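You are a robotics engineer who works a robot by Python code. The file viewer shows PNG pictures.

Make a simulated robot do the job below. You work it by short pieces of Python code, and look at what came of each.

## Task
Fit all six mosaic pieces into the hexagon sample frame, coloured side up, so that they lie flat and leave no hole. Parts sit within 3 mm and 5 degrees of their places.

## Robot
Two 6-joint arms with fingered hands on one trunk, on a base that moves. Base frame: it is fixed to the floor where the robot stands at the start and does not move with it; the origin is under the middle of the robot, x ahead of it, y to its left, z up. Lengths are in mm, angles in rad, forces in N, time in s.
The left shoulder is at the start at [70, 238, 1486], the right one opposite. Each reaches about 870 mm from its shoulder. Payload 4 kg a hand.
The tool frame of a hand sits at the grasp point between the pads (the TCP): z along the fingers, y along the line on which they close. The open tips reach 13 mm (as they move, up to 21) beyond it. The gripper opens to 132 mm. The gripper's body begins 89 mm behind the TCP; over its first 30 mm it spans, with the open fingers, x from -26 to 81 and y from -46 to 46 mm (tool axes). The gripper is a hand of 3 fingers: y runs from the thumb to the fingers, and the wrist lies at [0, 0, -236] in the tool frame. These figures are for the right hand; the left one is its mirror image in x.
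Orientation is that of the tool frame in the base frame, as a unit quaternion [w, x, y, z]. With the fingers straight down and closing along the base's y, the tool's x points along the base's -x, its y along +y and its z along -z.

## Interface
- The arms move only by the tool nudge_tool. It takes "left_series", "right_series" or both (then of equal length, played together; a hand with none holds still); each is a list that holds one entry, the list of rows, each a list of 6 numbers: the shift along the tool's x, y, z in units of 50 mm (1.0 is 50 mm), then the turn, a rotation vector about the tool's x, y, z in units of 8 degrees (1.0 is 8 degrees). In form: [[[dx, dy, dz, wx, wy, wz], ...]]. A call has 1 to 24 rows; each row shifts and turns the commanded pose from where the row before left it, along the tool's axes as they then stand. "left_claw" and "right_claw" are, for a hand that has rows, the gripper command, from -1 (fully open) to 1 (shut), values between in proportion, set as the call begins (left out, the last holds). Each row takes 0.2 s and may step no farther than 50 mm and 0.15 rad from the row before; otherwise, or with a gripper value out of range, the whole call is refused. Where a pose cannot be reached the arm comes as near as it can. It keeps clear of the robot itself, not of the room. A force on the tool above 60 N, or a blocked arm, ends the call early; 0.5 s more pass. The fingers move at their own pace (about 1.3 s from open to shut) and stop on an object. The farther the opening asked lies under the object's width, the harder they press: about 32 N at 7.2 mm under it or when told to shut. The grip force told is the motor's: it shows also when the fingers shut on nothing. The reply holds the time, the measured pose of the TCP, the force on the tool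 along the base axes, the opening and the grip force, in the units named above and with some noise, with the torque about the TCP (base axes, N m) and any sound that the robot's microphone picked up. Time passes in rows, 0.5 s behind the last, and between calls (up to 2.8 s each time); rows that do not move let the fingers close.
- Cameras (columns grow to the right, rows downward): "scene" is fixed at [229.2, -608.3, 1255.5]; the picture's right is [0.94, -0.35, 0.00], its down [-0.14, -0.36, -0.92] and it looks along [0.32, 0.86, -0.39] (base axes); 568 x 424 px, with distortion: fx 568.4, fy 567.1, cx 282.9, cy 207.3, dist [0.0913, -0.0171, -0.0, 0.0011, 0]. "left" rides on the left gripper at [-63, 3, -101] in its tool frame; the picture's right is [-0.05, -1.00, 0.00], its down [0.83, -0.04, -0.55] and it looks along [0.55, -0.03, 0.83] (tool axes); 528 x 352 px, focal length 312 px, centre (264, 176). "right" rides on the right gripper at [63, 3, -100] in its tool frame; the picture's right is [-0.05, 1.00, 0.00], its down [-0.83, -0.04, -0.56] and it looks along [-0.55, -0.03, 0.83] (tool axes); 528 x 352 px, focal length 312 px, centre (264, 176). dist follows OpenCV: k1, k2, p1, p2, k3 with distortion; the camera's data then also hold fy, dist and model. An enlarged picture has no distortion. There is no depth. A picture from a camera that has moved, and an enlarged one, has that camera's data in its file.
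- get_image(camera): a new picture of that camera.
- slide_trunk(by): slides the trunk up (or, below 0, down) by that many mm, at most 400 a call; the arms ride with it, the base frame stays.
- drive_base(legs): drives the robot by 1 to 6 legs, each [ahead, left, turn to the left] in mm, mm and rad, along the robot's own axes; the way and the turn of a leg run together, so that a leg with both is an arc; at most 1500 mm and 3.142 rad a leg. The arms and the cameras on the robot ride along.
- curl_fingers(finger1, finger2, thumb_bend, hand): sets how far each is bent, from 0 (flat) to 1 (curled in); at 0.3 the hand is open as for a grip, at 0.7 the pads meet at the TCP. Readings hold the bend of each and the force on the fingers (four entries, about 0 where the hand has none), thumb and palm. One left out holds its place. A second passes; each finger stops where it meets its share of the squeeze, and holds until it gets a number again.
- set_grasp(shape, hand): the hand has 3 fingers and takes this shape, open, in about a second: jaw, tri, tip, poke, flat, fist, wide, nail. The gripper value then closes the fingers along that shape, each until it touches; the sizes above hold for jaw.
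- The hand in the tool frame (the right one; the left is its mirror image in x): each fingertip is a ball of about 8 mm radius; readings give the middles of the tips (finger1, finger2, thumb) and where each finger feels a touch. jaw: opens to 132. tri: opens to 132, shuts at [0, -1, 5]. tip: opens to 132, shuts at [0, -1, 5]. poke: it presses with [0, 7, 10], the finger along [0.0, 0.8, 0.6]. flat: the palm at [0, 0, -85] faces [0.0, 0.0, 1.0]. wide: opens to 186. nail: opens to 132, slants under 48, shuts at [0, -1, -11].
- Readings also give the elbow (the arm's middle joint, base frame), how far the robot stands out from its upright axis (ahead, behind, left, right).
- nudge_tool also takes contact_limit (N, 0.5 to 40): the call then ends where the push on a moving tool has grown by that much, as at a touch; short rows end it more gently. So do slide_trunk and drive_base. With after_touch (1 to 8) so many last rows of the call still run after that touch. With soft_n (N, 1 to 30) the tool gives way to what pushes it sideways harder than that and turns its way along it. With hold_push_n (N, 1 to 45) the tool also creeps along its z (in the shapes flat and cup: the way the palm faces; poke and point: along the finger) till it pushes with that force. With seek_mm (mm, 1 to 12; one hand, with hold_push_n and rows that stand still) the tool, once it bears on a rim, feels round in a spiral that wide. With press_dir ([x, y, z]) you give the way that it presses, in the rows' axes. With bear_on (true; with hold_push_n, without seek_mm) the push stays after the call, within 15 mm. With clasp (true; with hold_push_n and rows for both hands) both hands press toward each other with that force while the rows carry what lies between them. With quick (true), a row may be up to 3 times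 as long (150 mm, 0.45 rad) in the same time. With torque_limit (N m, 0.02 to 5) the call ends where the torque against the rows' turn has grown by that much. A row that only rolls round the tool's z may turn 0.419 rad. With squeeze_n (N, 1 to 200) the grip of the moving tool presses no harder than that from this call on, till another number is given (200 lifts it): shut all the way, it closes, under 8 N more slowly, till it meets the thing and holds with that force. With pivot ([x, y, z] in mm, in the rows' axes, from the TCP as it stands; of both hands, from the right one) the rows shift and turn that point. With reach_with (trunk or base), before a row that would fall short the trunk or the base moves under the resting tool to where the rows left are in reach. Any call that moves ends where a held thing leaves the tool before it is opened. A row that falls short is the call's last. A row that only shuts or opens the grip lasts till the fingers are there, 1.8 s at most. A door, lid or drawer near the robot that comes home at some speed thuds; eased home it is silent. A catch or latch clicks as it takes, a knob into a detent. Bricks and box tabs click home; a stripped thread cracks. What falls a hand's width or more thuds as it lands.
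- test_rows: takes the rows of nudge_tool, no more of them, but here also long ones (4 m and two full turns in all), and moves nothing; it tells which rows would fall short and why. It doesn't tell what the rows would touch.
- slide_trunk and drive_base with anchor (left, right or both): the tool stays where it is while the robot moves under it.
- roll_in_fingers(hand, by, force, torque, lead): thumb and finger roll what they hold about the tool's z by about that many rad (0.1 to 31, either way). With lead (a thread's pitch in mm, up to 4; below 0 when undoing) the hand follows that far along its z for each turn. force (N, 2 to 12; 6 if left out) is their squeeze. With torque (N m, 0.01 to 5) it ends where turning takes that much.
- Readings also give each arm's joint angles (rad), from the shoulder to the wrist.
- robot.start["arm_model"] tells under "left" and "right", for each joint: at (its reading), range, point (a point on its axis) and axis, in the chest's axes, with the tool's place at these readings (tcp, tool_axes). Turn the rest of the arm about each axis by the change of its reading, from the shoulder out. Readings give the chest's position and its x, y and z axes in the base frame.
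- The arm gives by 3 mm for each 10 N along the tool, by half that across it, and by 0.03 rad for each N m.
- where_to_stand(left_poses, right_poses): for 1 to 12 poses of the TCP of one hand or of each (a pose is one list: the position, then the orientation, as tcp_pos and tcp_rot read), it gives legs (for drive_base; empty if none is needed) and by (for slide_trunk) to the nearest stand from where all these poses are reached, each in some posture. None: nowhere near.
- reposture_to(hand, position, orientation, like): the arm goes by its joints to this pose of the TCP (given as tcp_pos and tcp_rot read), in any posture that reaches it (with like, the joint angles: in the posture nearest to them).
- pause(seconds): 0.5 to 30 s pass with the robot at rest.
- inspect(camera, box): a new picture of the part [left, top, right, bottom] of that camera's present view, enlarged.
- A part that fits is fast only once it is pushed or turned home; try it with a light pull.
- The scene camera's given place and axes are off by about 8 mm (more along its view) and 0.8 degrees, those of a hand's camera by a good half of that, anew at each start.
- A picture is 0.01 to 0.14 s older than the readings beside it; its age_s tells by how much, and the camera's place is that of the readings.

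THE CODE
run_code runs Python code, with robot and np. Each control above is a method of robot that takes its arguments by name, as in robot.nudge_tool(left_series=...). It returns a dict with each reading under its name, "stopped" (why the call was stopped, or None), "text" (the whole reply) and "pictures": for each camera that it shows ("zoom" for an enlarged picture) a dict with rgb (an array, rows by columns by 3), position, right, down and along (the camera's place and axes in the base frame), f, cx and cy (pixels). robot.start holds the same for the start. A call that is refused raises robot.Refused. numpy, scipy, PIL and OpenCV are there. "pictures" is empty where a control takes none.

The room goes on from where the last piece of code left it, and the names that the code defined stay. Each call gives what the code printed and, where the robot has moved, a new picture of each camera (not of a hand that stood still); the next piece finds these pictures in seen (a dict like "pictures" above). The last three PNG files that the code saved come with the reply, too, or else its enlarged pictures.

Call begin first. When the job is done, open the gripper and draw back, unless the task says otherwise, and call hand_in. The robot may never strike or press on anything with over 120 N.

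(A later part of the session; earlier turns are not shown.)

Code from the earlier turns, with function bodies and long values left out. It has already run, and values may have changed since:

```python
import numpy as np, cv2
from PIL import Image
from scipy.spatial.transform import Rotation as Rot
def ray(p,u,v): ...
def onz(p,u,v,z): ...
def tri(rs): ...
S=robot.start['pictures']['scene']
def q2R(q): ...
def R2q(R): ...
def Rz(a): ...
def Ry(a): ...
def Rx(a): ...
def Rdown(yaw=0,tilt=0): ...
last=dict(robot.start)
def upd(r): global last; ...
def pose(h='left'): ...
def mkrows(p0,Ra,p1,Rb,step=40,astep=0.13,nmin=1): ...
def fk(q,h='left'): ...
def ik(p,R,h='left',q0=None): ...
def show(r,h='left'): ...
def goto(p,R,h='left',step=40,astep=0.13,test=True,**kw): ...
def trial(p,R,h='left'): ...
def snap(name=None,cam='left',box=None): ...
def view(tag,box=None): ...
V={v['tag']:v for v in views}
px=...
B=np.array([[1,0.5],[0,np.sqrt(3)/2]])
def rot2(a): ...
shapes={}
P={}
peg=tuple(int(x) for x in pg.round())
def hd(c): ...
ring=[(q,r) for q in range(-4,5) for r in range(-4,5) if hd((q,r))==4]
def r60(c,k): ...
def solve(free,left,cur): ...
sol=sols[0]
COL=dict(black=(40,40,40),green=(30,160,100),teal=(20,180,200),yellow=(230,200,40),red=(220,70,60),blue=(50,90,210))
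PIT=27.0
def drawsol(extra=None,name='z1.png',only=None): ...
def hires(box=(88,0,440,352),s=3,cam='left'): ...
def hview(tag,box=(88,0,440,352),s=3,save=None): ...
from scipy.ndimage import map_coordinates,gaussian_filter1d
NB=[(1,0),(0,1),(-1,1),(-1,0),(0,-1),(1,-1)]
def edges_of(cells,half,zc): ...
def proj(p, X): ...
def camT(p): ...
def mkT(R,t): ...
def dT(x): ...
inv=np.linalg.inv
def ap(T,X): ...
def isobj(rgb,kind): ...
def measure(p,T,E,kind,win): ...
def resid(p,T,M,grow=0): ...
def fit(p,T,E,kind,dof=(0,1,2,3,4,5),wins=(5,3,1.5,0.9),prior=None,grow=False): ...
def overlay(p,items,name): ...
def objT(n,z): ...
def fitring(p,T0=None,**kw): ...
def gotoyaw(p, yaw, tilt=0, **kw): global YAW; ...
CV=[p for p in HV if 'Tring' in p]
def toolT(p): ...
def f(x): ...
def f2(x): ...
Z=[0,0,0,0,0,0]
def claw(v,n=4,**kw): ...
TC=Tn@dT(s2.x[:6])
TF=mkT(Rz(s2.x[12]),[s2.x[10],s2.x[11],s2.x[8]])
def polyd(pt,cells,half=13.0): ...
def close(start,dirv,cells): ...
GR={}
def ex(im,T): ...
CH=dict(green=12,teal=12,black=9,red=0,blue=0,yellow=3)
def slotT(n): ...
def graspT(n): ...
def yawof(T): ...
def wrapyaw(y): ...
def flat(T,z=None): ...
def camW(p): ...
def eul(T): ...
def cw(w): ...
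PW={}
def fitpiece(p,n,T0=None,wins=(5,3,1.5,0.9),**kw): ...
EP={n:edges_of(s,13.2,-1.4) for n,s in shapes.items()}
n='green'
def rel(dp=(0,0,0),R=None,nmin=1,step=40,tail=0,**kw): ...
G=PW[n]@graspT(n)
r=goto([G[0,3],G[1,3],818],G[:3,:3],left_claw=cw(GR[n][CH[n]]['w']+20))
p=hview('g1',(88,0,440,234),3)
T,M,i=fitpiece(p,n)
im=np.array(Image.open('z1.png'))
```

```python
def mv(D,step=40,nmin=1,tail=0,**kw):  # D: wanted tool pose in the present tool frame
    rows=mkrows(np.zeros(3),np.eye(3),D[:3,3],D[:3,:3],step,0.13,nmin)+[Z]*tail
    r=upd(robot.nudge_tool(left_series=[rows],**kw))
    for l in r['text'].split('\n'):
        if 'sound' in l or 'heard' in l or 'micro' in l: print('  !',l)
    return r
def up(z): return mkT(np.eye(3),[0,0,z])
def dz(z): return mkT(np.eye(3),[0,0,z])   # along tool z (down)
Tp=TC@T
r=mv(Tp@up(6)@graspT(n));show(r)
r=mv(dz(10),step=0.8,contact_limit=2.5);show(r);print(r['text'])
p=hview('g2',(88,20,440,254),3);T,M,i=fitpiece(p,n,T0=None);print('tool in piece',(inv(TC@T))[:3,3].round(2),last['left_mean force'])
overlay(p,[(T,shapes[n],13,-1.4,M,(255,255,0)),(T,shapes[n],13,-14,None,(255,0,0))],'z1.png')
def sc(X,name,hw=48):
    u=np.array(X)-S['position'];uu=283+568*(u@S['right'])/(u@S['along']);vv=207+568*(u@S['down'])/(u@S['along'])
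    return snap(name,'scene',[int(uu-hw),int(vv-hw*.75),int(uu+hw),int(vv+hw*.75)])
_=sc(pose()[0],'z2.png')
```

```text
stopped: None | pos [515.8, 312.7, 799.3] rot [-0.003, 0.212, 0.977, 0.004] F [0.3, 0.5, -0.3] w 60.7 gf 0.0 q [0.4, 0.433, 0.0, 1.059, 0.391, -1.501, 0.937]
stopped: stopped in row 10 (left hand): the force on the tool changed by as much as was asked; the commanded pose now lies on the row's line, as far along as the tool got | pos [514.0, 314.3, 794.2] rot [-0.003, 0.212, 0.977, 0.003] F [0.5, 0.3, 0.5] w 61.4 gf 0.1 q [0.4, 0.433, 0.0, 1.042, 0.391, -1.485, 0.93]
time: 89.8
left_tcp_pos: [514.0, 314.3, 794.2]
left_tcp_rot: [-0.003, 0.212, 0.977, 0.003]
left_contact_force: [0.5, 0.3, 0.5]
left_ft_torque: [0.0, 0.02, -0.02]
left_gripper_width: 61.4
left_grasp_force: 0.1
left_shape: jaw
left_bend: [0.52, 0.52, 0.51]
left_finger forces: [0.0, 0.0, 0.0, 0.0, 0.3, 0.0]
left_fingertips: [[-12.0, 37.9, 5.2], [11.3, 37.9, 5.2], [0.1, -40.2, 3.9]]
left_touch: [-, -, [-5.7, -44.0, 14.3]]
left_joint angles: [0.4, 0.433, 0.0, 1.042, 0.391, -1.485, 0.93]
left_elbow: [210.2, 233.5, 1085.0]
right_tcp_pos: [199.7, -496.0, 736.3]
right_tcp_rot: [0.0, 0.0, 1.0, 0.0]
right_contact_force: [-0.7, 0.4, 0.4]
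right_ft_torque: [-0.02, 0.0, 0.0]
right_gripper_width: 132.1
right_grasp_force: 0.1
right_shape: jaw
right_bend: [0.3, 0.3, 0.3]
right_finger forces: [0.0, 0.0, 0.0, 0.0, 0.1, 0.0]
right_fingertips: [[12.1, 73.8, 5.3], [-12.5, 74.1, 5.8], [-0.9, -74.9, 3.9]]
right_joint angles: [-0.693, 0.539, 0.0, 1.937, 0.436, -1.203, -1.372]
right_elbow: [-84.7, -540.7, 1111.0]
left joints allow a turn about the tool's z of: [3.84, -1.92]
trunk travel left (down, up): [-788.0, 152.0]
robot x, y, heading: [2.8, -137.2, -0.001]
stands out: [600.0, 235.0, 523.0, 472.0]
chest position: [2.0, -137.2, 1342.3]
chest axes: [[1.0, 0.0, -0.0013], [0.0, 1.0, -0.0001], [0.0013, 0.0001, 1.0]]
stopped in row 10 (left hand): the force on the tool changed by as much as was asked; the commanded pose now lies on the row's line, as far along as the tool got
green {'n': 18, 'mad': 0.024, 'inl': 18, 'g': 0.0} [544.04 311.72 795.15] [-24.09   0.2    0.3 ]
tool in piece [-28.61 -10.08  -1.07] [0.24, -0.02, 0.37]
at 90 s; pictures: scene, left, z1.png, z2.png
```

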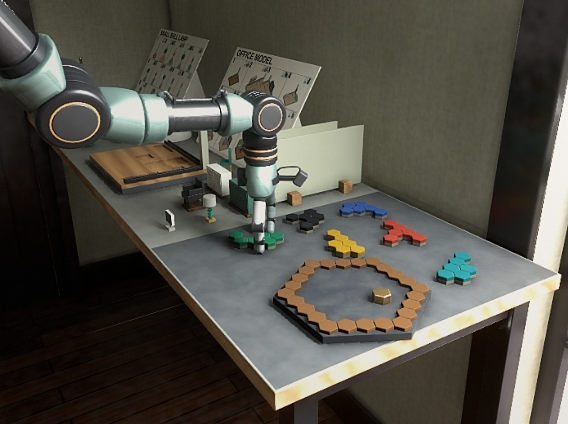

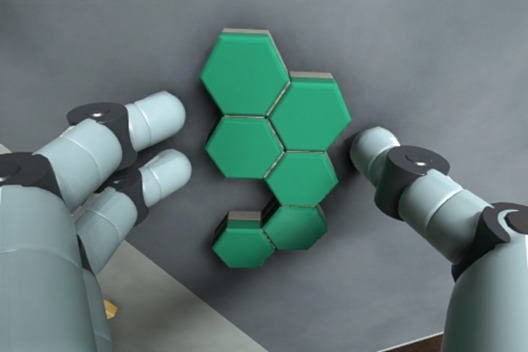

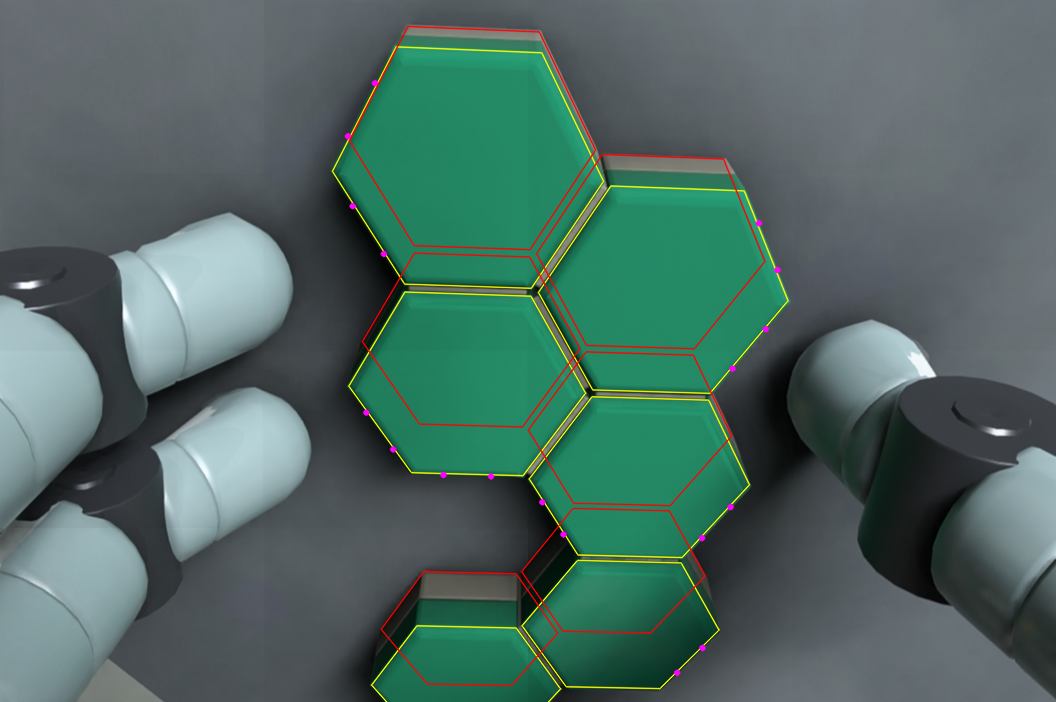

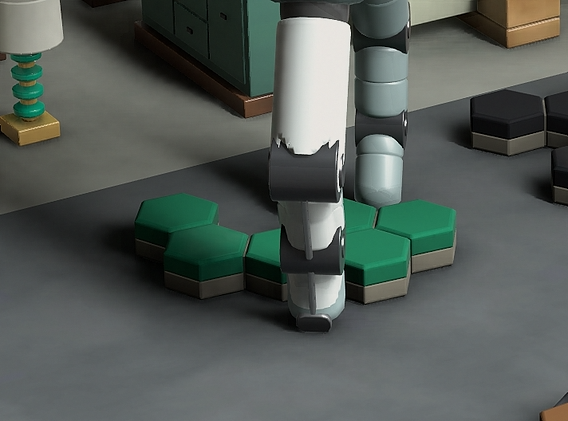

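```python
PW[n]=flat(camW(p)@T)
r=mv(dz(-8))
def quick(n,box=(150,20,414,196)):
    upd(robot.pause(seconds=0.5));p=snap(None,'left',list(box));p['tcp']=pose()
    T,M,i=fit(p,inv(camW(p))@PW[n],EP[n],n,dof=(0,1,2,5),wins=(4,2));T,M,i=fit(p,T,EP[n],n,wins=(1.5,0.9));return inv(TC@T),toolT(p)
A,Wp=quick(n)
def vec(D): return np.r_[D[:3,3],np.degrees(Rot.from_matrix(D[:3,:3]).as_rotvec())].round(2)
for d in [(0,0,0),(0,0,0),(0.5,0,0),(0.5,0,0),(-0.5,0,0),(-0.5,0,0),(0,0.5,0),(0,0.5,0),(0,-0.5,0),(0,-0.5,0),(0,0,-3),(0,0,-3),(0,0,3),(0,0,3)]:
    r=mv(mkT(np.eye(3),d),tail=1);A2,W2=quick(n);print(d,'cam',vec(inv(A)@A2),'read',vec(inv(Wp)@W2));A,Wp=A2,W2
```

```text
(0, 0, 0) cam [-0.09 -0.12  0.07 -0.03  0.    0.  ] read [-0.17 -0.14  0.1   0.02  0.11  0.11]
(0, 0, 0) cam [ 0.04  0.04 -0.02 -0.03 -0.02  0.01] read [0.13 0.05 0.   0.   0.   0.  ]
(0.5, 0, 0) cam [-0.    0.02 -0.01  0.04  0.07  0.01] read [-0. -0.  0.  0.  0.  0.]
(0.5, 0, 0) cam [ 0.3   0.41  0.01 -0.   -0.07  0.  ] read [0.3  0.41 0.   0.   0.   0.  ]
(-0.5, 0, 0) cam [-0.57 -0.15 -1.09 -0.   -0.01 -0.01] read [ 0.57  1.72 -0.89  0.06 -0.25 -0.11]
(-0.5, 0, 0) cam [-0.05 -0.06  0.02  0.02  0.04 -0.  ] read [-0.52 -0.42  0.6  -0.    0.    0.  ]
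(0, 0.5, 0) cam [-0.78  0.41  0.03 -0.05  0.01  0.  ] read [-2.08 -0.7  -0.11 -0.09  0.14  0.  ]
(0, 0.5, 0) cam [ 0.28  0.36  0.03 -0.06 -0.07  0.  ] read [ 0.17  0.36  0.    0.   -0.    0.  ]
(0, -0.5, 0) cam [ 0.02  0.02  0.   -0.01  0.01 -0.01] read [ 0.04  0.09  0.    0.   -0.    0.  ]
(0, -0.5, 0) cam [ 0.18 -0.74  1.09  0.03 -0.04  0.03] read [ 1.65  0.01  0.51 -0.   -0.    0.22]
(0, 0, -3) cam [ 0.36  0.48 -3.11  0.04  0.06 -0.02] read [-0.54  0.72 -4.1   0.    0.   -0.34]
(0, 0, -3) cam [-0.23  0.19 -3.07  0.01  0.05 -0.  ] read [-0.82 -0.37 -3.21 -0.   -0.    0.11]
(0, 0, 3) cam [-0.53 -0.16  2.57  0.03 -0.06  0.01] read [-0.53 -0.66  2.89  0.    0.   -0.11]
(0, 0, 3) cam [ 0.18  0.34  2.11 -0.06 -0.   -0.02] read [ 1.08  0.47  3.31 -0.   -0.    0.11]
at 106 s; pictures: scene, left, 259_zoom.png, 262_zoom.png, 265_zoom.png
```

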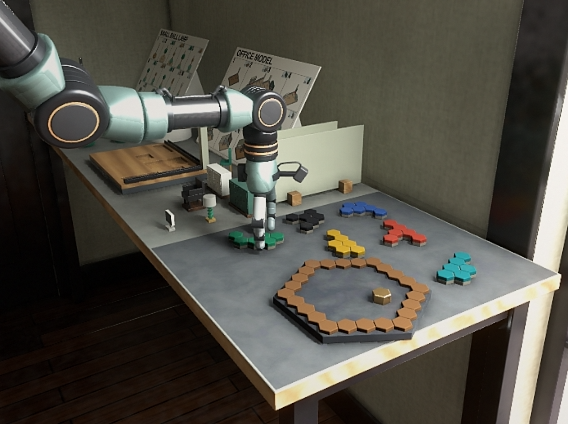

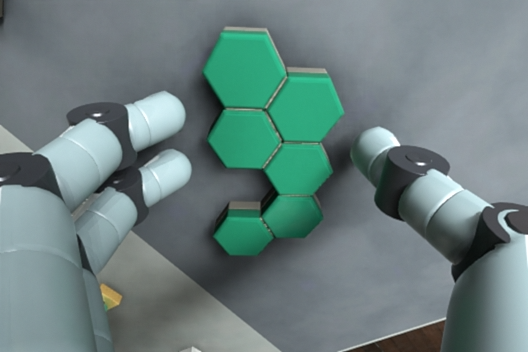

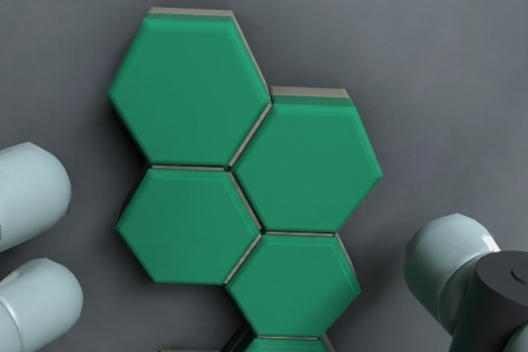

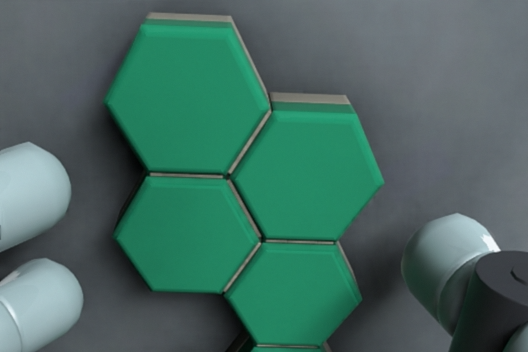

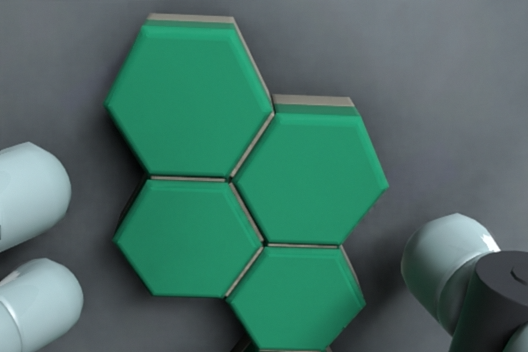

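```python
def noz(D):  # drop the tilt part of a move
    rv=Rot.from_matrix(D[:3,:3]).as_rotvec();return mkT(Rot.from_rotvec([0,0,rv[2]]).as_matrix(),D[:3,3])
A,_=quick(n);D=inv(A)@up(1.2)@graspT(n);print(vec(D));r=mv(noz(D),tail=1)
A,_=quick(n);print('left to go',vec(inv(A)@up(1.2)@graspT(n)))
r=claw(1,n=8,squeeze_n=10);show(r);print(r['left_fingertips'],r['left_finger forces'],r.get('left_touch'))
r=mv(dz(-30),step=6,tail=2);show(r);print(r['left_fingertips'],r['left_finger forces'],r.get('left_touch'),r.get('left_mean force'))
p=hview('g3',(88,20,440,254),3);T,M,i=fitpiece(p,n,T0=inv(TC)@inv(up(1.2)@graspT(n)));print('hold vs plan',vec(inv(graspT(n))@inv(TC@T)))
overlay(p,[(T,shapes[n],13,-1.4,M,(255,255,0)),(T,shapes[n],13,-14,None,(255,0,0))],'z1.png')
_=sc(pose()[0],'z2.png')
```

```text
[-0.91 -0.78  6.3  -0.12  0.12 -0.33]
left to go [ 0.27  0.06 -1.12  0.14  0.32  0.09]
stopped: None | pos [515.6, 311.5, 795.0] rot [-0.003, 0.208, 0.978, 0.003] F [-0.2, -1.1, 0.0] w 35.5 gf 6.2 q [0.403, 0.429, 0.0, 1.045, 0.386, -1.491, 0.942]
[[-11.6, 25.8, 5.3], [12.4, 26.8, 4.6], [0.4, -26.6, 3.9]] [3.1, 3.2, 0.0, 0.0, 5.9, 0.0] [[-10.1, 20.2, 5.2], [8.1, 20.7, 4.7], [-2.5, -20.6, 3.6]]
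stopped: None | pos [513.5, 309.3, 824.6] rot [-0.003, 0.207, 0.978, 0.004] F [-0.4, -0.8, -1.4] w 35.5 gf 10.2 q [0.384, 0.457, 0.0, 1.157, 0.414, -1.581, 0.974]
[[-11.6, 25.8, 5.3], [11.0, 26.0, 4.9], [0.4, -26.6, 3.9]] [4.5, 4.5, 0.0, 0.0, 8.8, 0.1] [[-9.6, 19.1, 5.0], [9.3, 21.9, 5.3], [-0.4, -21.3, 5.1]] [0.26, -0.48, -0.9]
green {'n': 17, 'mad': 0.033, 'inl': 16, 'g': 0.0} [543.24 309.03 824.23] [-23.34  -0.18   0.15]
hold vs plan [ 0.19 -0.29 -0.37 -0.06  0.51  0.67]
at 112 s; pictures: scene, left, z1.png, z2.png
```

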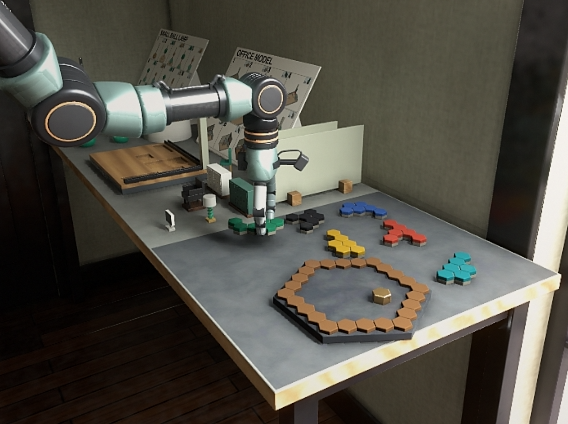

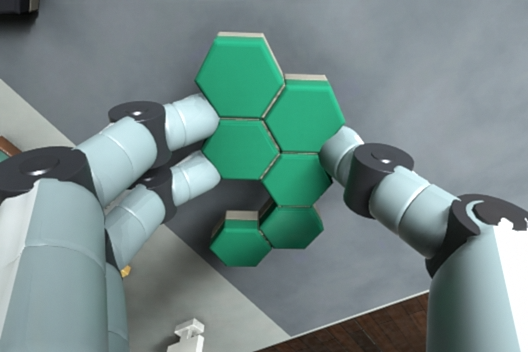

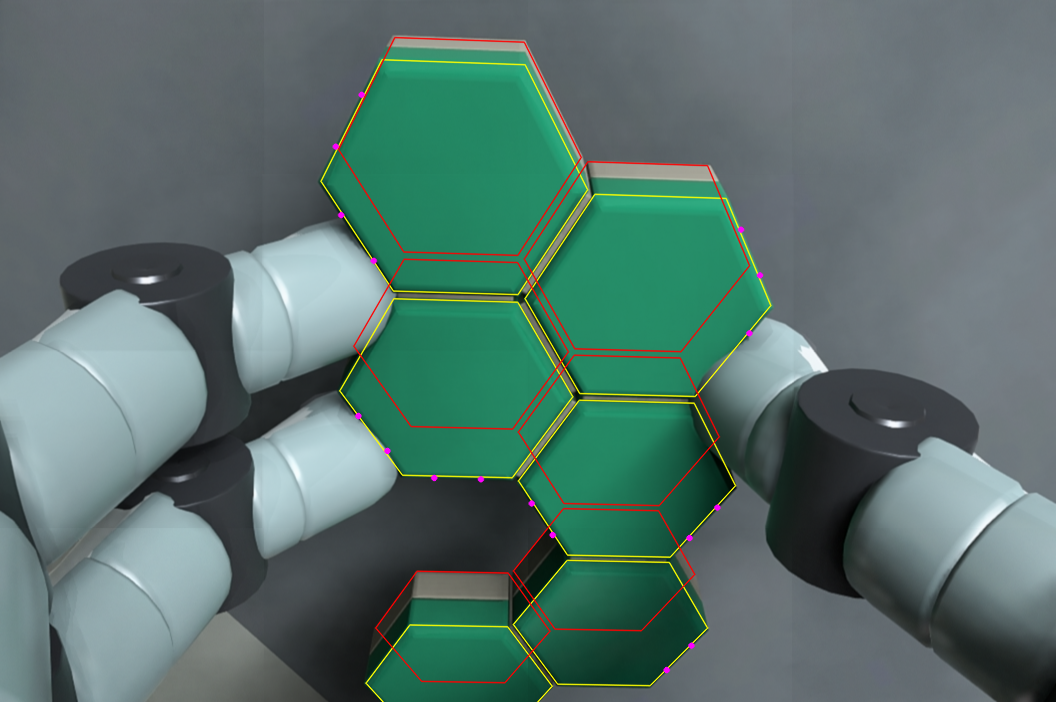

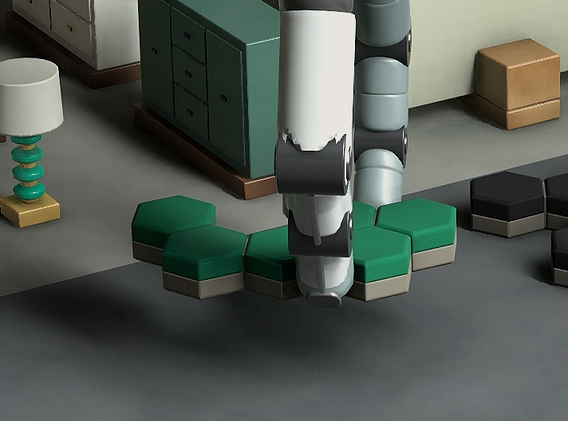

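```python
HOLD=TC@T   # piece in tool
ER=edges_of(ring,13.5,-1.0)
def placeW(n,h): return TF@slotT(n)@up(8+h)@inv(HOLD)   # h: piece bottom above the frame floor
r=mv(dz(-30));G=placeW(n,42)
r=gotoyaw(G[:3,3],wrapyaw(yawof(G)),step=25,astep=0.1);show(r)
def look(n,save='z1.png',box=(0,0,528,352),s=2,wins=(5,3,1.5,0.9),extra=()):
    global HOLD,TFl
    p=hview('pl',box,s)
    Tp,Mp,ip=fit(p,inv(TC)@HOLD,EP[n],n,wins=(2,1.2,0.8));
    T0=inv(camW(p))@TF
    def prior(T): return np.r_[(camW(p)@T)[2,:2]*25]
    Tr,Mr,ir=fit(p,T0,ER,'ring',dof=(0,1,2,5),wins=wins[:2]);Tr,Mr,ir=fit(p,Tr,ER,'ring',wins=wins[1:],prior=prior)
    print('piece',ip,'slip',vec(inv(HOLD)@TC@Tp));HOLD=TC@Tp;TFl=camW(p)@Tr;print('ring',ir,TFl[:3,3].round(2),eul(TFl))
    cen=mkT(np.eye(3),np.r_[np.mean([B@np.array(c)*PIT for c in shapes[n]],0),0])
    Eo=inv(Tr@slotT(n)@up(8)@cen)@Tp@cen;print('piece vs slot (centre; z = height over floor)',vec(Eo))
    if save: overlay(p,[(Tp,shapes[n],13,-1.4,Mp,(255,255,0)),(Tr,ring,13.5,-1,Mr,(0,255,0)),(Tr,[peg],13,7.5,None,(0,255,0))]+[(Tr@slotT(m)@up(8),shapes[m],13,-1.4,None,(255,255,255)) for m in extra],save)
    return dict(p=p,Tp=Tp,Tr=Tr,E=Eo,Tf=TC@Tr)
o=look(n)
```

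```text
stopped: None | pos [546.9, 112.5, 851.7] rot [0.0, 0.928, 0.374, 0.001] F [0.0, -0.4, -0.9] w 35.5 gf 10.1 q [0.422, 0.033, 0.0, 1.33, 0.03, -1.749, -0.813]
piece {'n': 21, 'mad': 0.045, 'inl': 21, 'g': 0.0} slip [-0.02  0.13 -0.26 -0.59 -0.06  0.03]
ring {'n': 15, 'mad': 0.06, 'inl': 15, 'g': 0.0} [585.27  70.48 798.81] [-15.62  -0.02  -0.04]
piece vs slot (centre; z = height over floor) [-1.85  1.6  44.31 -0.64 -0.45  0.37]
at 118 s; pictures: scene, left, z1.png
```

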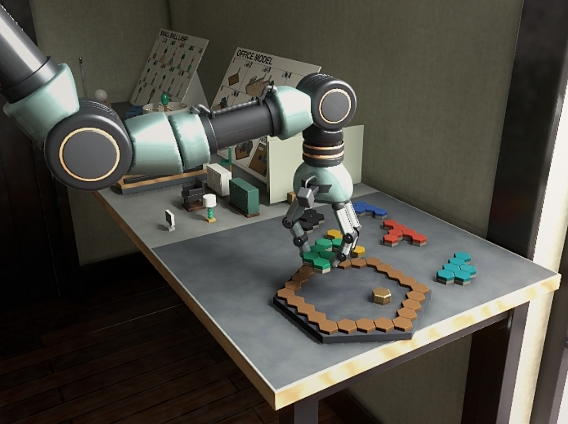

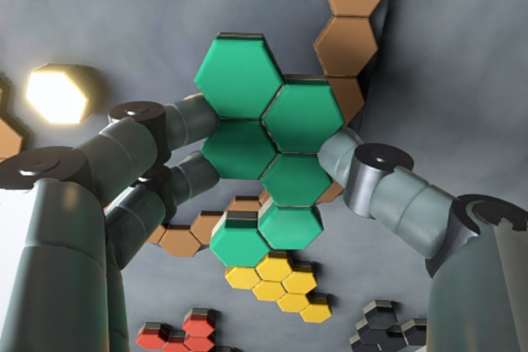

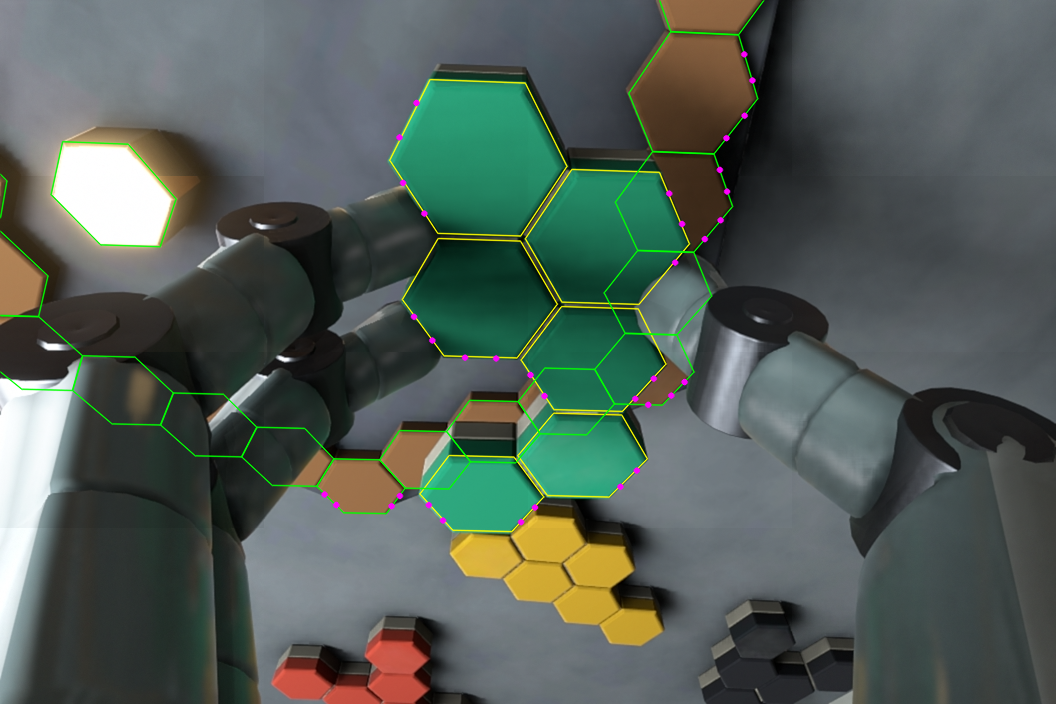

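```python
PROF=dict(ring=dict(half=13.5,c=1.0,H=6.0,bias=0.0),piece=dict(half=13.0,c=1.4,H=14.0,bias=0.2))
def dynE(cells,T,kind,near=True,ss=(-4.4,0,4.4)):
    pr=PROF['ring' if kind=='ring' else 'piece'];o=inv(T)[:3,3];E=[];cs=set(cells)
    for c in cells:
        cc=np.r_[B@np.array(c)*PIT,0]
        for i,d in enumerate(NB):
            if (c[0]+d[0],c[1]+d[1]) in cs: continue
            n_=np.array([np.cos(np.pi/3*i),np.sin(np.pi/3*i),0]);t=np.array([-n_[1],n_[0],0])
            v=o-(cc+n_*13);phi=np.degrees(np.arctan2(-(v@n_),v[2]))
            if phi>62: continue
            if phi>=45: X=cc+n_*(pr['half']-pr['c']+pr['bias'])
            elif phi>-1: X=cc+n_*(pr['half']+pr['bias'])+[0,0,-pr['c']]
            elif near and kind=='ring': X=cc+n_*pr['half']+[0,0,-pr['H']]
            else: continue
            for s_ in ss: E.append((X+t*s_,n_,t,phi))
    return E
def measure(p,T,E,kind,win):
    img=p['rgb'].astype(np.float32) if 'f32' not in p else p['f32'];p['f32']=img;H,W=img.shape[:2];M=[]
    ss=np.arange(-win-1.6,win+1.601,0.08);ts=np.linspace(-1.6,1.6,7)
    for X,n,t,phi in E:
        G=X+ss[:,None,None]*n+ts[None,:,None]*t;Gc=ap(T,G)
        if Gc[...,2].min()<20: continue
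        uv=proj(p,Gc)
        if uv.min()<1 or uv[...,0].max()>W-2 or uv[...,1].max()>H-2: continue
        pr=np.stack([map_coordinates(img[...,c],[uv[...,1],uv[...,0]],order=1).mean(1) for c in range(3)],1)
        if kind=='black': sc_=gaussian_filter1d(np.log(pr.mean(1)+15),2,order=1)*100
        else:
            ci=pr[0]
            if not isobj(ci,kind): continue
            cd=ci-ci.mean();cd/=np.linalg.norm(cd)
            ch=(pr@cd)/(pr.mean(1)+25);sc_=-gaussian_filter1d(ch,2,order=1)*100
        ok=np.abs(ss)<=win;i=np.argmax(np.where(ok,sc_,-1e9))
        if sc_[i]<1.5 or not(ok[i-1] and ok[i+1]): continue
        pin=pr[max(0,i-7)]
        if kind=='black' and not isobj(pr[max(0,i-12)],kind): continue
        if phi<-1 and (pin.mean()<45 or not isobj(pin,kind)): continue
        den=sc_[i-1]-2*sc_[i]+sc_[i+1];s=ss[i]+(0.04*(sc_[i-1]-sc_[i+1])/den if den<0 else 0)
        M.append((X,n,t,proj(p,ap(T,X+s*n)),sc_[i],phi))
    return M
def fitk(p,T,kind,**kw):
    return fit(p,T,dynE(ring if kind=='ring' else shapes[kind],T,kind),kind,**kw)
allr=[]
for p in CV:
    T,M,i=fitk(p,p['Tring'],'ring',wins=(1.5,1,0.9));print(p['tag'],i,vec(inv(p['Tring'])@T));allr+=list(zip([m[5] for m in M],resid(p,T,M)))
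allr=np.array(allr)
for a in range(-60,65,10):
    k=(allr[:,0]>=a)&(allr[:,0]<a+10)
    if k.sum(): print(a,k.sum(),np.median(allr[k,1]).round(2),allr[k,1].std().round(2))
```

```text
f0 {'n': 214, 'mad': 0.044, 'inl': 204, 'g': 0.0} [-0.01  0.03  0.04 -0.01 -0.    0.  ]
f0 {'n': 156, 'mad': 0.069, 'inl': 152, 'g': 0.0} [ 0.04  0.04  0.08 -0.01 -0.1   0.01]
f55 {'n': 129, 'mad': 0.079, 'inl': 119, 'g': 0.0} [-0.19  0.15  0.13  0.11 -0.17  0.06]
f-60 {'n': 164, 'mad': 0.066, 'inl': 161, 'g': 0.0} [ 0.02 -0.03  0.07 -0.01 -0.04 -0.01]
f-120 {'n': 113, 'mad': 0.055, 'inl': 106, 'g': 0.0} [-0.01 -0.01  0.44 -0.17  0.02  0.04]
f-180 {'n': 169, 'mad': 0.072, 'inl': 149, 'g': 0.0} [ 0.02  0.08  0.07  0.02 -0.03  0.01]
f-240 {'n': 114, 'mad': 0.079, 'inl': 106, 'g': 0.0} [-0.03 -0.05  0.03  0.08 -0.03  0.  ]
-50 33 0.07 0.02
-40 51 0.02 0.04
-30 51 -0.0 0.05
-20 51 -0.05 0.24
-10 65 -0.13 0.23
0 99 0.05 0.13
10 160 -0.02 0.13
20 205 -0.01 0.09
30 118 0.0 0.13
40 155 0.04 0.13
50 71 0.0 0.15
at 118 s; pictures: none, as the robot has not moved
```

```python
PLACED={}
def look(n,save='z1.png',box=(0,0,528,352),s=2,wins=(4,2.5,1.5,0.9),pred=None,fixhold=False):
    global HOLD,TFl
    p=hview('pl',box,s)
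    Tp,Mp,ip=fitk(p,inv(TC)@HOLD,n,wins=(2,1.2,0.8))
    if fixhold or ip is None: Tp=inv(TC)@HOLD
    T0=inv(camW(p))@TF if pred is None else inv(TC)@pred
    def prior(T): return np.r_[(camW(p)@T)[2,:2]*25]
    Tr,Mr,ir=fitk(p,T0,'ring',dof=(0,1,2,5),wins=wins[:2]);Tr,Mr,ir=fitk(p,Tr,'ring',wins=wins[1:],prior=prior)
    print('piece',ip,'slip',vec(inv(HOLD)@TC@Tp));HOLD=TC@Tp;TFl=camW(p)@Tr;print('ring',ir,TFl[:3,3].round(2),eul(TFl))
    cen=mkT(np.eye(3),np.r_[np.mean([B@np.array(c)*PIT for c in shapes[n]],0),0])
    Eo=inv(Tr@slotT(n)@up(8)@cen)@Tp@cen;print('>> piece vs slot (z = height over floor)',vec(Eo))
    if save: overlay(p,[(Tp,shapes[n],13,-1.4,Mp,(255,255,0)),(Tr,ring,13.5,-1,Mr,(0,255,0)),(Tr,[peg],13,7.5,None,(0,255,0))]+[(Tr@slotT(m)@up(8),shapes[m],13,-1.4,None,(255,255,255)) for m in PLACED],save)
    return dict(p=p,Tp=Tp,Tr=Tr,E=Eo,Tf=TC@Tr,ok=ir is not None)
def step(n,o,h,off=(0,0),tilt=True,gain=1.0,**kw):
    D=o['Tf']@mkT(np.eye(3),[off[0],off[1],0])@slotT(n)@up(8+h)@inv(HOLD)
    if not tilt:
        Dp=noz(D);c=ap(HOLD,np.r_[np.mean([B@np.array(c)*PIT for c in shapes[n]],0),0]);Dp[:3,3]+=ap(D,c)-ap(Dp,c);D=Dp
    print('move',vec(D));r=mv(D,step=8,tail=1,**kw)
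    if r['stopped']: show(r)
    return inv(D)@o['Tf']
o=look(n,None)
pr=step(n,o,22);o=look(n,None,pred=pr)
pr=step(n,o,10,tilt=False);o=look(n,pred=pr)
_=sc(pose()[0],'z2.png')
```

```text
piece {'n': 35, 'mad': 0.057, 'inl': 33, 'g': 0.0} slip [-0.09 -0.15  0.63  0.39 -0.88 -0.02]
ring {'n': 39, 'mad': 0.054, 'inl': 38, 'g': 0.0} [585.31  70.43 798.94] [-15.58  -0.    -0.04]
>> piece vs slot (z = height over floor) [-2.04  1.33 44.15 -0.24 -1.32  0.32]
move [-2.11 -1.39 22.4  -0.24  1.32  0.32]
piece {'n': 37, 'mad': 0.059, 'inl': 37, 'g': 0.0} slip [ 0.24 -0.1   0.5   0.19 -0.18 -0.1 ]
ring {'n': 30, 'mad': 0.049, 'inl': 28, 'g': 0.0} [584.45  70.91 800.51] [-15.69  -0.    -0.02]
>> piece vs slot (z = height over floor) [-0.36 -0.16 20.74  0.38 -0.21 -0.19]
move [-0.63  0.11 10.73  0.    0.   -0.18]
piece {'n': 36, 'mad': 0.059, 'inl': 35, 'g': 0.0} slip [ 0.07  0.01  0.08 -0.08 -0.04  0.01]
ring {'n': 47, 'mad': 0.066, 'inl': 44, 'g': 0.0} [585.3   70.33 799.55] [-15.67   0.07  -0.03]
>> piece vs slot (z = height over floor) [ 0.73  0.25 10.34  0.35 -0.18 -0.2 ]
at 121 s; pictures: scene, left, z1.png, z2.png
```

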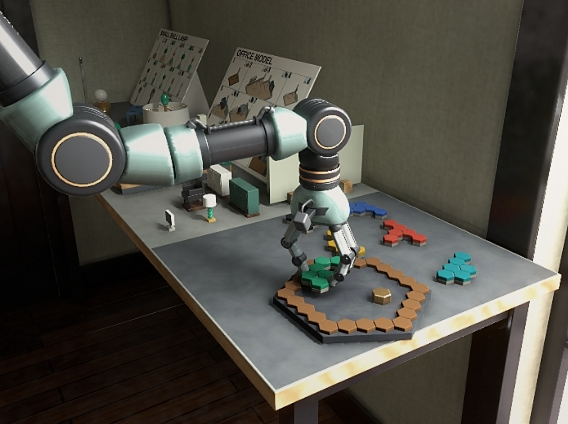

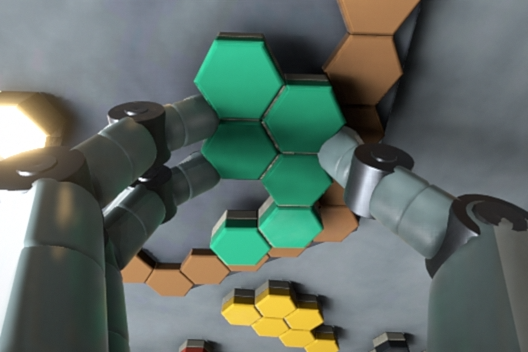

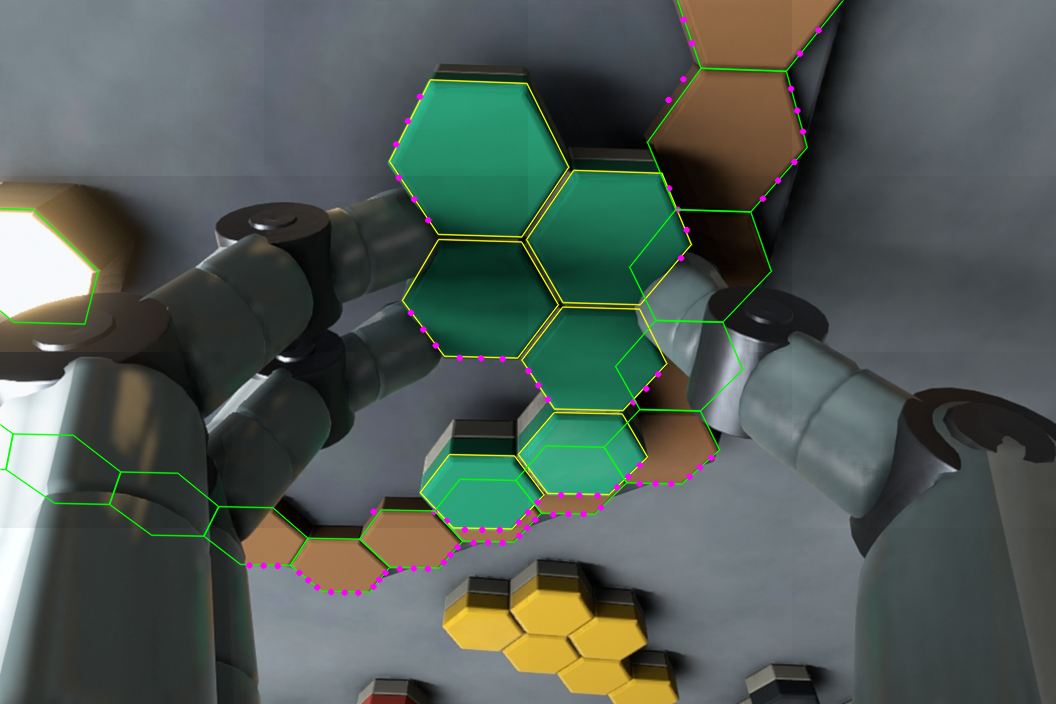

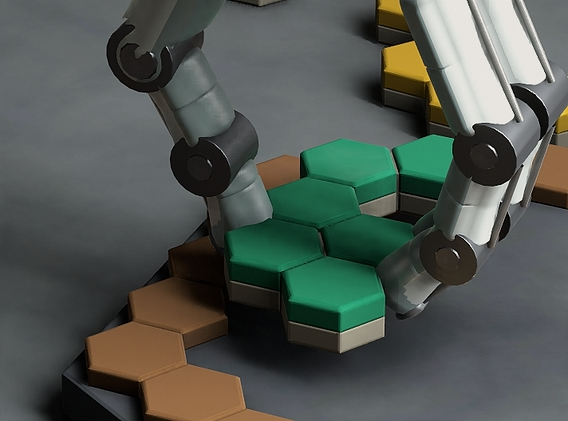

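```python
print('hold',vec(inv(graspT(n))@inv(HOLD)))
pr=step(n,o,7.5,tilt=False);o=look(n,None,pred=pr)
if np.hypot(*o['E'][:2,3])>0.5: pr=step(n,o,7,tilt=False);o=look(n,None,pred=pr)
def down(n,o,hto=-1,lim=2.5):
    h=o['E'][2,3];z0=pose()[0][2]
    d=-o['Tf'][:3,2]*(h-hto)
    r=mv(mkT(np.eye(3),d),step=0.7,contact_limit=lim);show(r);print(r['left_finger forces'],r.get('left_touch'))
    return r
r=down(n,o)
o=look(n,pred=None);print(last['left_mean force'])
_=sc(pose()[0],'z2.png')
```

```text
hold [ 0.36 -0.23  0.05 -0.13  1.68  0.59]
move [ 0.66 -0.25  2.85  0.    0.   -0.19]
piece {'n': 38, 'mad': 0.05, 'inl': 36, 'g': 0.0} slip [ 0.05 -0.01  0.04  0.05  0.02 -0.01]
ring {'n': 48, 'mad': 0.055, 'inl': 46, 'g': 0.0} [585.27  71.84 800.82] [-15.7    0.12  -0.05]
>> piece vs slot (z = height over floor) [-0.46 -0.69  6.78  0.38 -0.22  0.33]
move [-0.45  0.63 -0.23  0.    0.    0.34]
piece {'n': 37, 'mad': 0.063, 'inl': 37, 'g': 0.0} slip [-0.06  0.03 -0.09 -0.1  -0.    0.04]
ring {'n': 48, 'mad': 0.056, 'inl': 47, 'g': 0.0} [585.02  71.68 800.15] [-15.66   0.09   0.04]
>> piece vs slot (z = height over floor) [ 0.54 -0.1   6.43  0.21 -0.27 -0.13]
stopped: stopped in row 3 (left hand): the force on the tool changed by as much as was asked; the commanded pose now lies on the row's line, as far along as the tool got | pos [542.4, 113.3, 814.7] rot [-0.002, 0.928, 0.371, 0.012] F [0.9, 0.0, -1.0] w 35.7 gf 9.8 q [0.393, 0.024, 0.0, 1.253, 0.009, -1.625, -0.819]
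[5.4, 4.7, 0.0, 0.0, 9.9, 0.1] [[-10.1, 20.1, 4.7], [8.6, 21.0, 5.5], [-1.2, -21.0, 5.3]]
piece {'n': 38, 'mad': 0.052, 'inl': 37, 'g': 0.0} slip [ 0.02 -0.    0.02  0.03 -0.01 -0.  ]
ring {'n': 49, 'mad': 0.051, 'inl': 47, 'g': 0.0} [583.31  71.63 800.98] [-15.65  -0.01   0.02]
>> piece vs slot (z = height over floor) [ 0.56 -0.18  5.69  0.21 -0.23 -0.14]
[0.15, 0.45, -0.35]
at 125 s; pictures: scene, left, z1.png, z2.png
```

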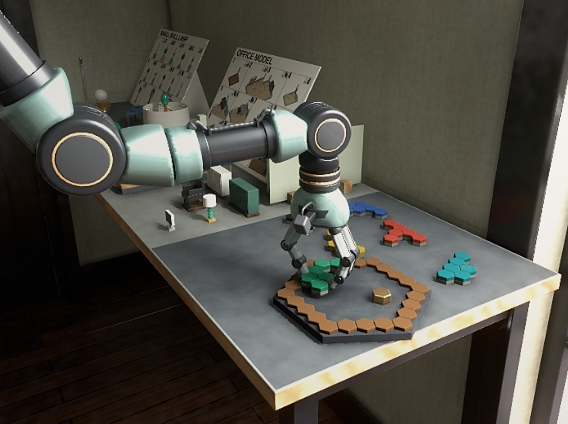

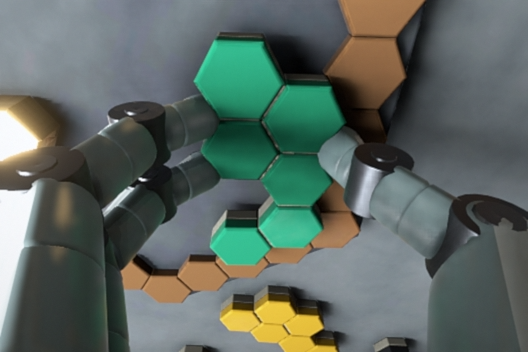

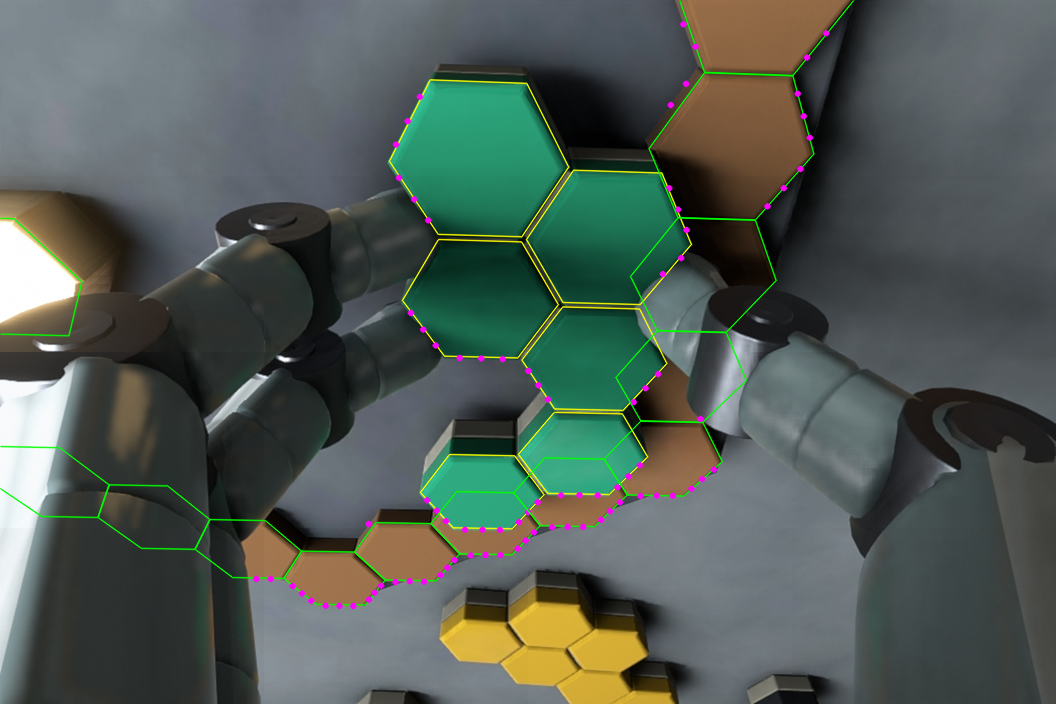

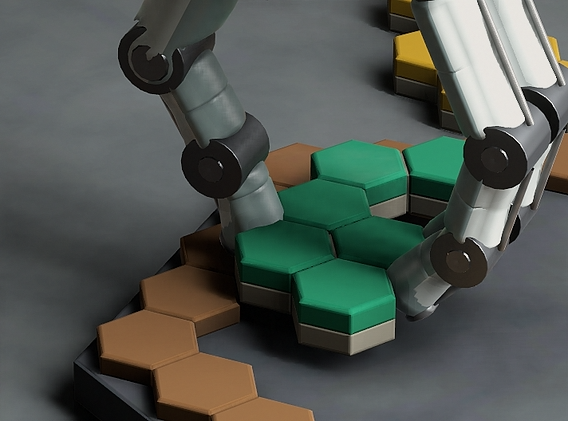

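```python
def release(n,extra=8):
    w=last['left_gripper_width']+4+extra
    r=mv(np.eye(4),nmin=5,left_claw=cw(w));show(r);return r
def check(names,save='z1.png',box=(0,0,528,352),s=2,wins=(4,2.5,1.5,0.9),upd_TF=True):
    global TF
    p=hview('ck',box,s)
    def prior(T): return np.r_[(camW(p)@T)[2,:2]*25]
    Tr,Mr,ir=fitk(p,inv(camW(p))@TF,'ring',dof=(0,1,2,5),wins=(6,4,2.5));Tr,Mr,ir=fitk(p,Tr,'ring',wins=wins[1:],prior=prior)
    W=camW(p)@Tr;print('ring',ir,W[:3,3].round(2),eul(W));items=[(Tr,ring,13.5,-1,Mr,(0,255,0))]
    if upd_TF and ir and ir['inl']>40: TF=flat(W)
    for m in names:
        T0=Tr@slotT(m)@up(8);cen=mkT(np.eye(3),np.r_[np.mean([B@np.array(c)*PIT for c in shapes[m]],0),0])
        T,M,i=fitk(p,T0,m,dof=(0,1,5),wins=wins);T6,M6,i6=fitk(p,T,m,wins=(1.5,0.9))
        print(m,'flat fit',vec(inv(T0@cen)@T@cen)[[0,1,5]],i,'| free',vec(inv(T0@cen)@T6@cen),i6 and i6['mad']);PLACED[m]=inv(Tr)@T
        items.append((T,shapes[m],13,-1.4,M,(255,255,0)))
    if save: overlay(p,items,save)
    return p,Tr
release(n)
r=mv(dz(-20),step=5);r=mv(dz(-45),left_claw=-1)
p,Tr=check(['green'])
_=sc([545,115,800],'z2.png',60)
```

```text
stopped: None | pos [542.3, 113.3, 814.8] rot [-0.002, 0.928, 0.371, 0.013] F [0.5, 0.6, -0.8] w 47.1 gf 0.0 q [0.393, 0.024, 0.0, 1.255, 0.01, -1.625, -0.819]
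ring {'n': 70, 'mad': 0.067, 'inl': 69, 'g': 0.0} [584.11  71.31 798.46] [-15.63  -0.01   0.13]
green flat fit [0.87 0.3  0.4 ] {'n': 39, 'mad': 0.093, 'inl': 37, 'g': 0.0} | free [ 0.9   0.33  0.12 -0.22 -0.07  0.39] 0.093
at 130 s; pictures: scene, left, z1.png, z2.png
```

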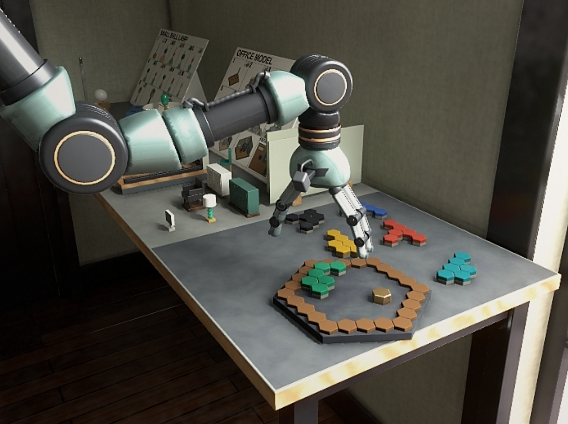

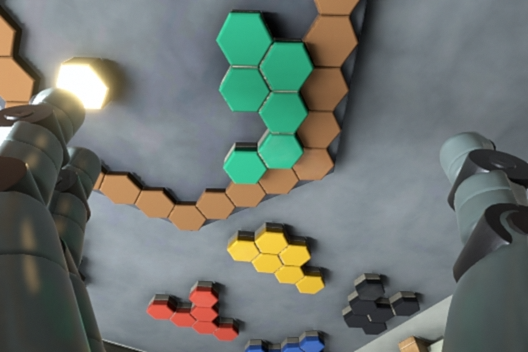

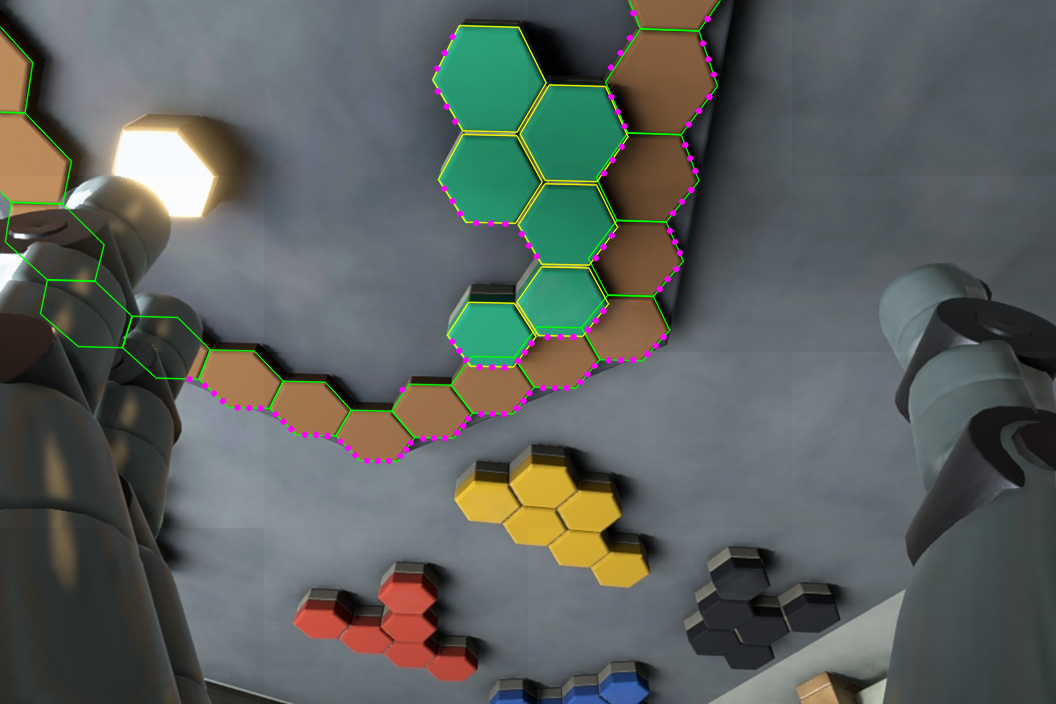

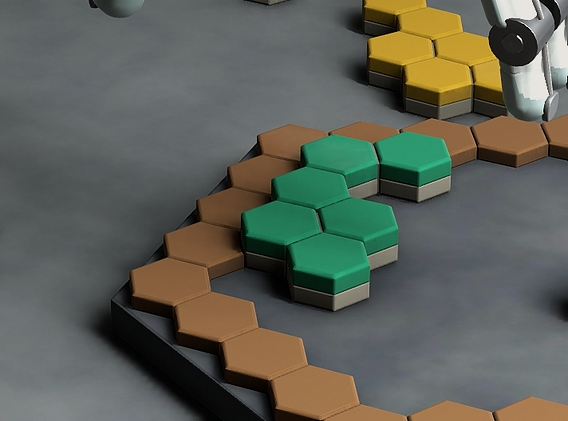

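```python
def ringlook(pred=None,save=None,s=2,box=(0,0,528,352)):
    p=hview('rl',box,s)
    def prior(T): return np.r_[(camW(p)@T)[2,:2]*25]
    T0=inv(camW(p))@TF if pred is None else inv(TC)@pred
    Tr,Mr,ir=fitk(p,T0,'ring',dof=(0,1,2,5),wins=(4,2.5));Tr,Mr,ir=fitk(p,Tr,'ring',wins=(2.5,1.5,0.9),prior=prior)
    print('ring',ir,(camW(p)@Tr)[:3,3].round(2))
    if save: overlay(p,[(Tr,ring,13.5,-1,Mr,(0,255,0))],save)
    return TC@Tr
def pushpose(contact,th,who,gap,tipz):
    # tool pose in frame coords; contact = ball centre(s) midpoint at touch, th = direction thumb->fingers
    ft=np.array(last['left_fingertips']);ey=np.array([np.cos(np.radians(th)),np.sin(np.radians(th))])
    if who=='f': c=contact+ey*gap-ey*ft[:2,1].mean()
    else: c=contact-ey*gap-ey*ft[2,1]
    return mkT(Rdown(th-90),np.r_[c,-6+tipz+13])
g=GR['green'][12];ct=(g['balls'][0]+g['balls'][1])/2
Tf=TC@Tr
D=Tf@pushpose(ct,330,'f',5,22);r=mv(noz(D),step=20);Tf=ringlook(inv(noz(D))@Tf)
D=Tf@pushpose(ct,330,'f',4,2.5);print(vec(D));r=mv(noz(D),step=3,contact_limit=3);show(r);Tf=ringlook(inv(noz(D))@Tf,'z1.png')
print('to go',vec(Tf@pushpose(ct,330,'f',0,2.5)))
_=sc([545,115,800],'z2.png',60)
```

```text
ring {'n': 50, 'mad': 0.059, 'inl': 49, 'g': 0.0} [585.97  70.2  799.82]
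[ 1.19  1.09 18.21  0.65 -1.24  0.03]
stopped: None | pos [520.3, 143.8, 809.9] rot [-0.001, 0.926, 0.378, 0.012] F [-0.1, 0.5, -0.3] w 131.2 gf 0.0 q [0.309, 0.098, 0.0, 1.351, 0.082, -1.639, -0.819]
ring {'n': 47, 'mad': 0.06, 'inl': 45, 'g': 0.0} [587.11  71.33 801.08]
to go [-3.02 -5.08 -0.87  0.51 -1.31  0.06]
at 134 s; pictures: scene, left, z1.png, z2.png
```

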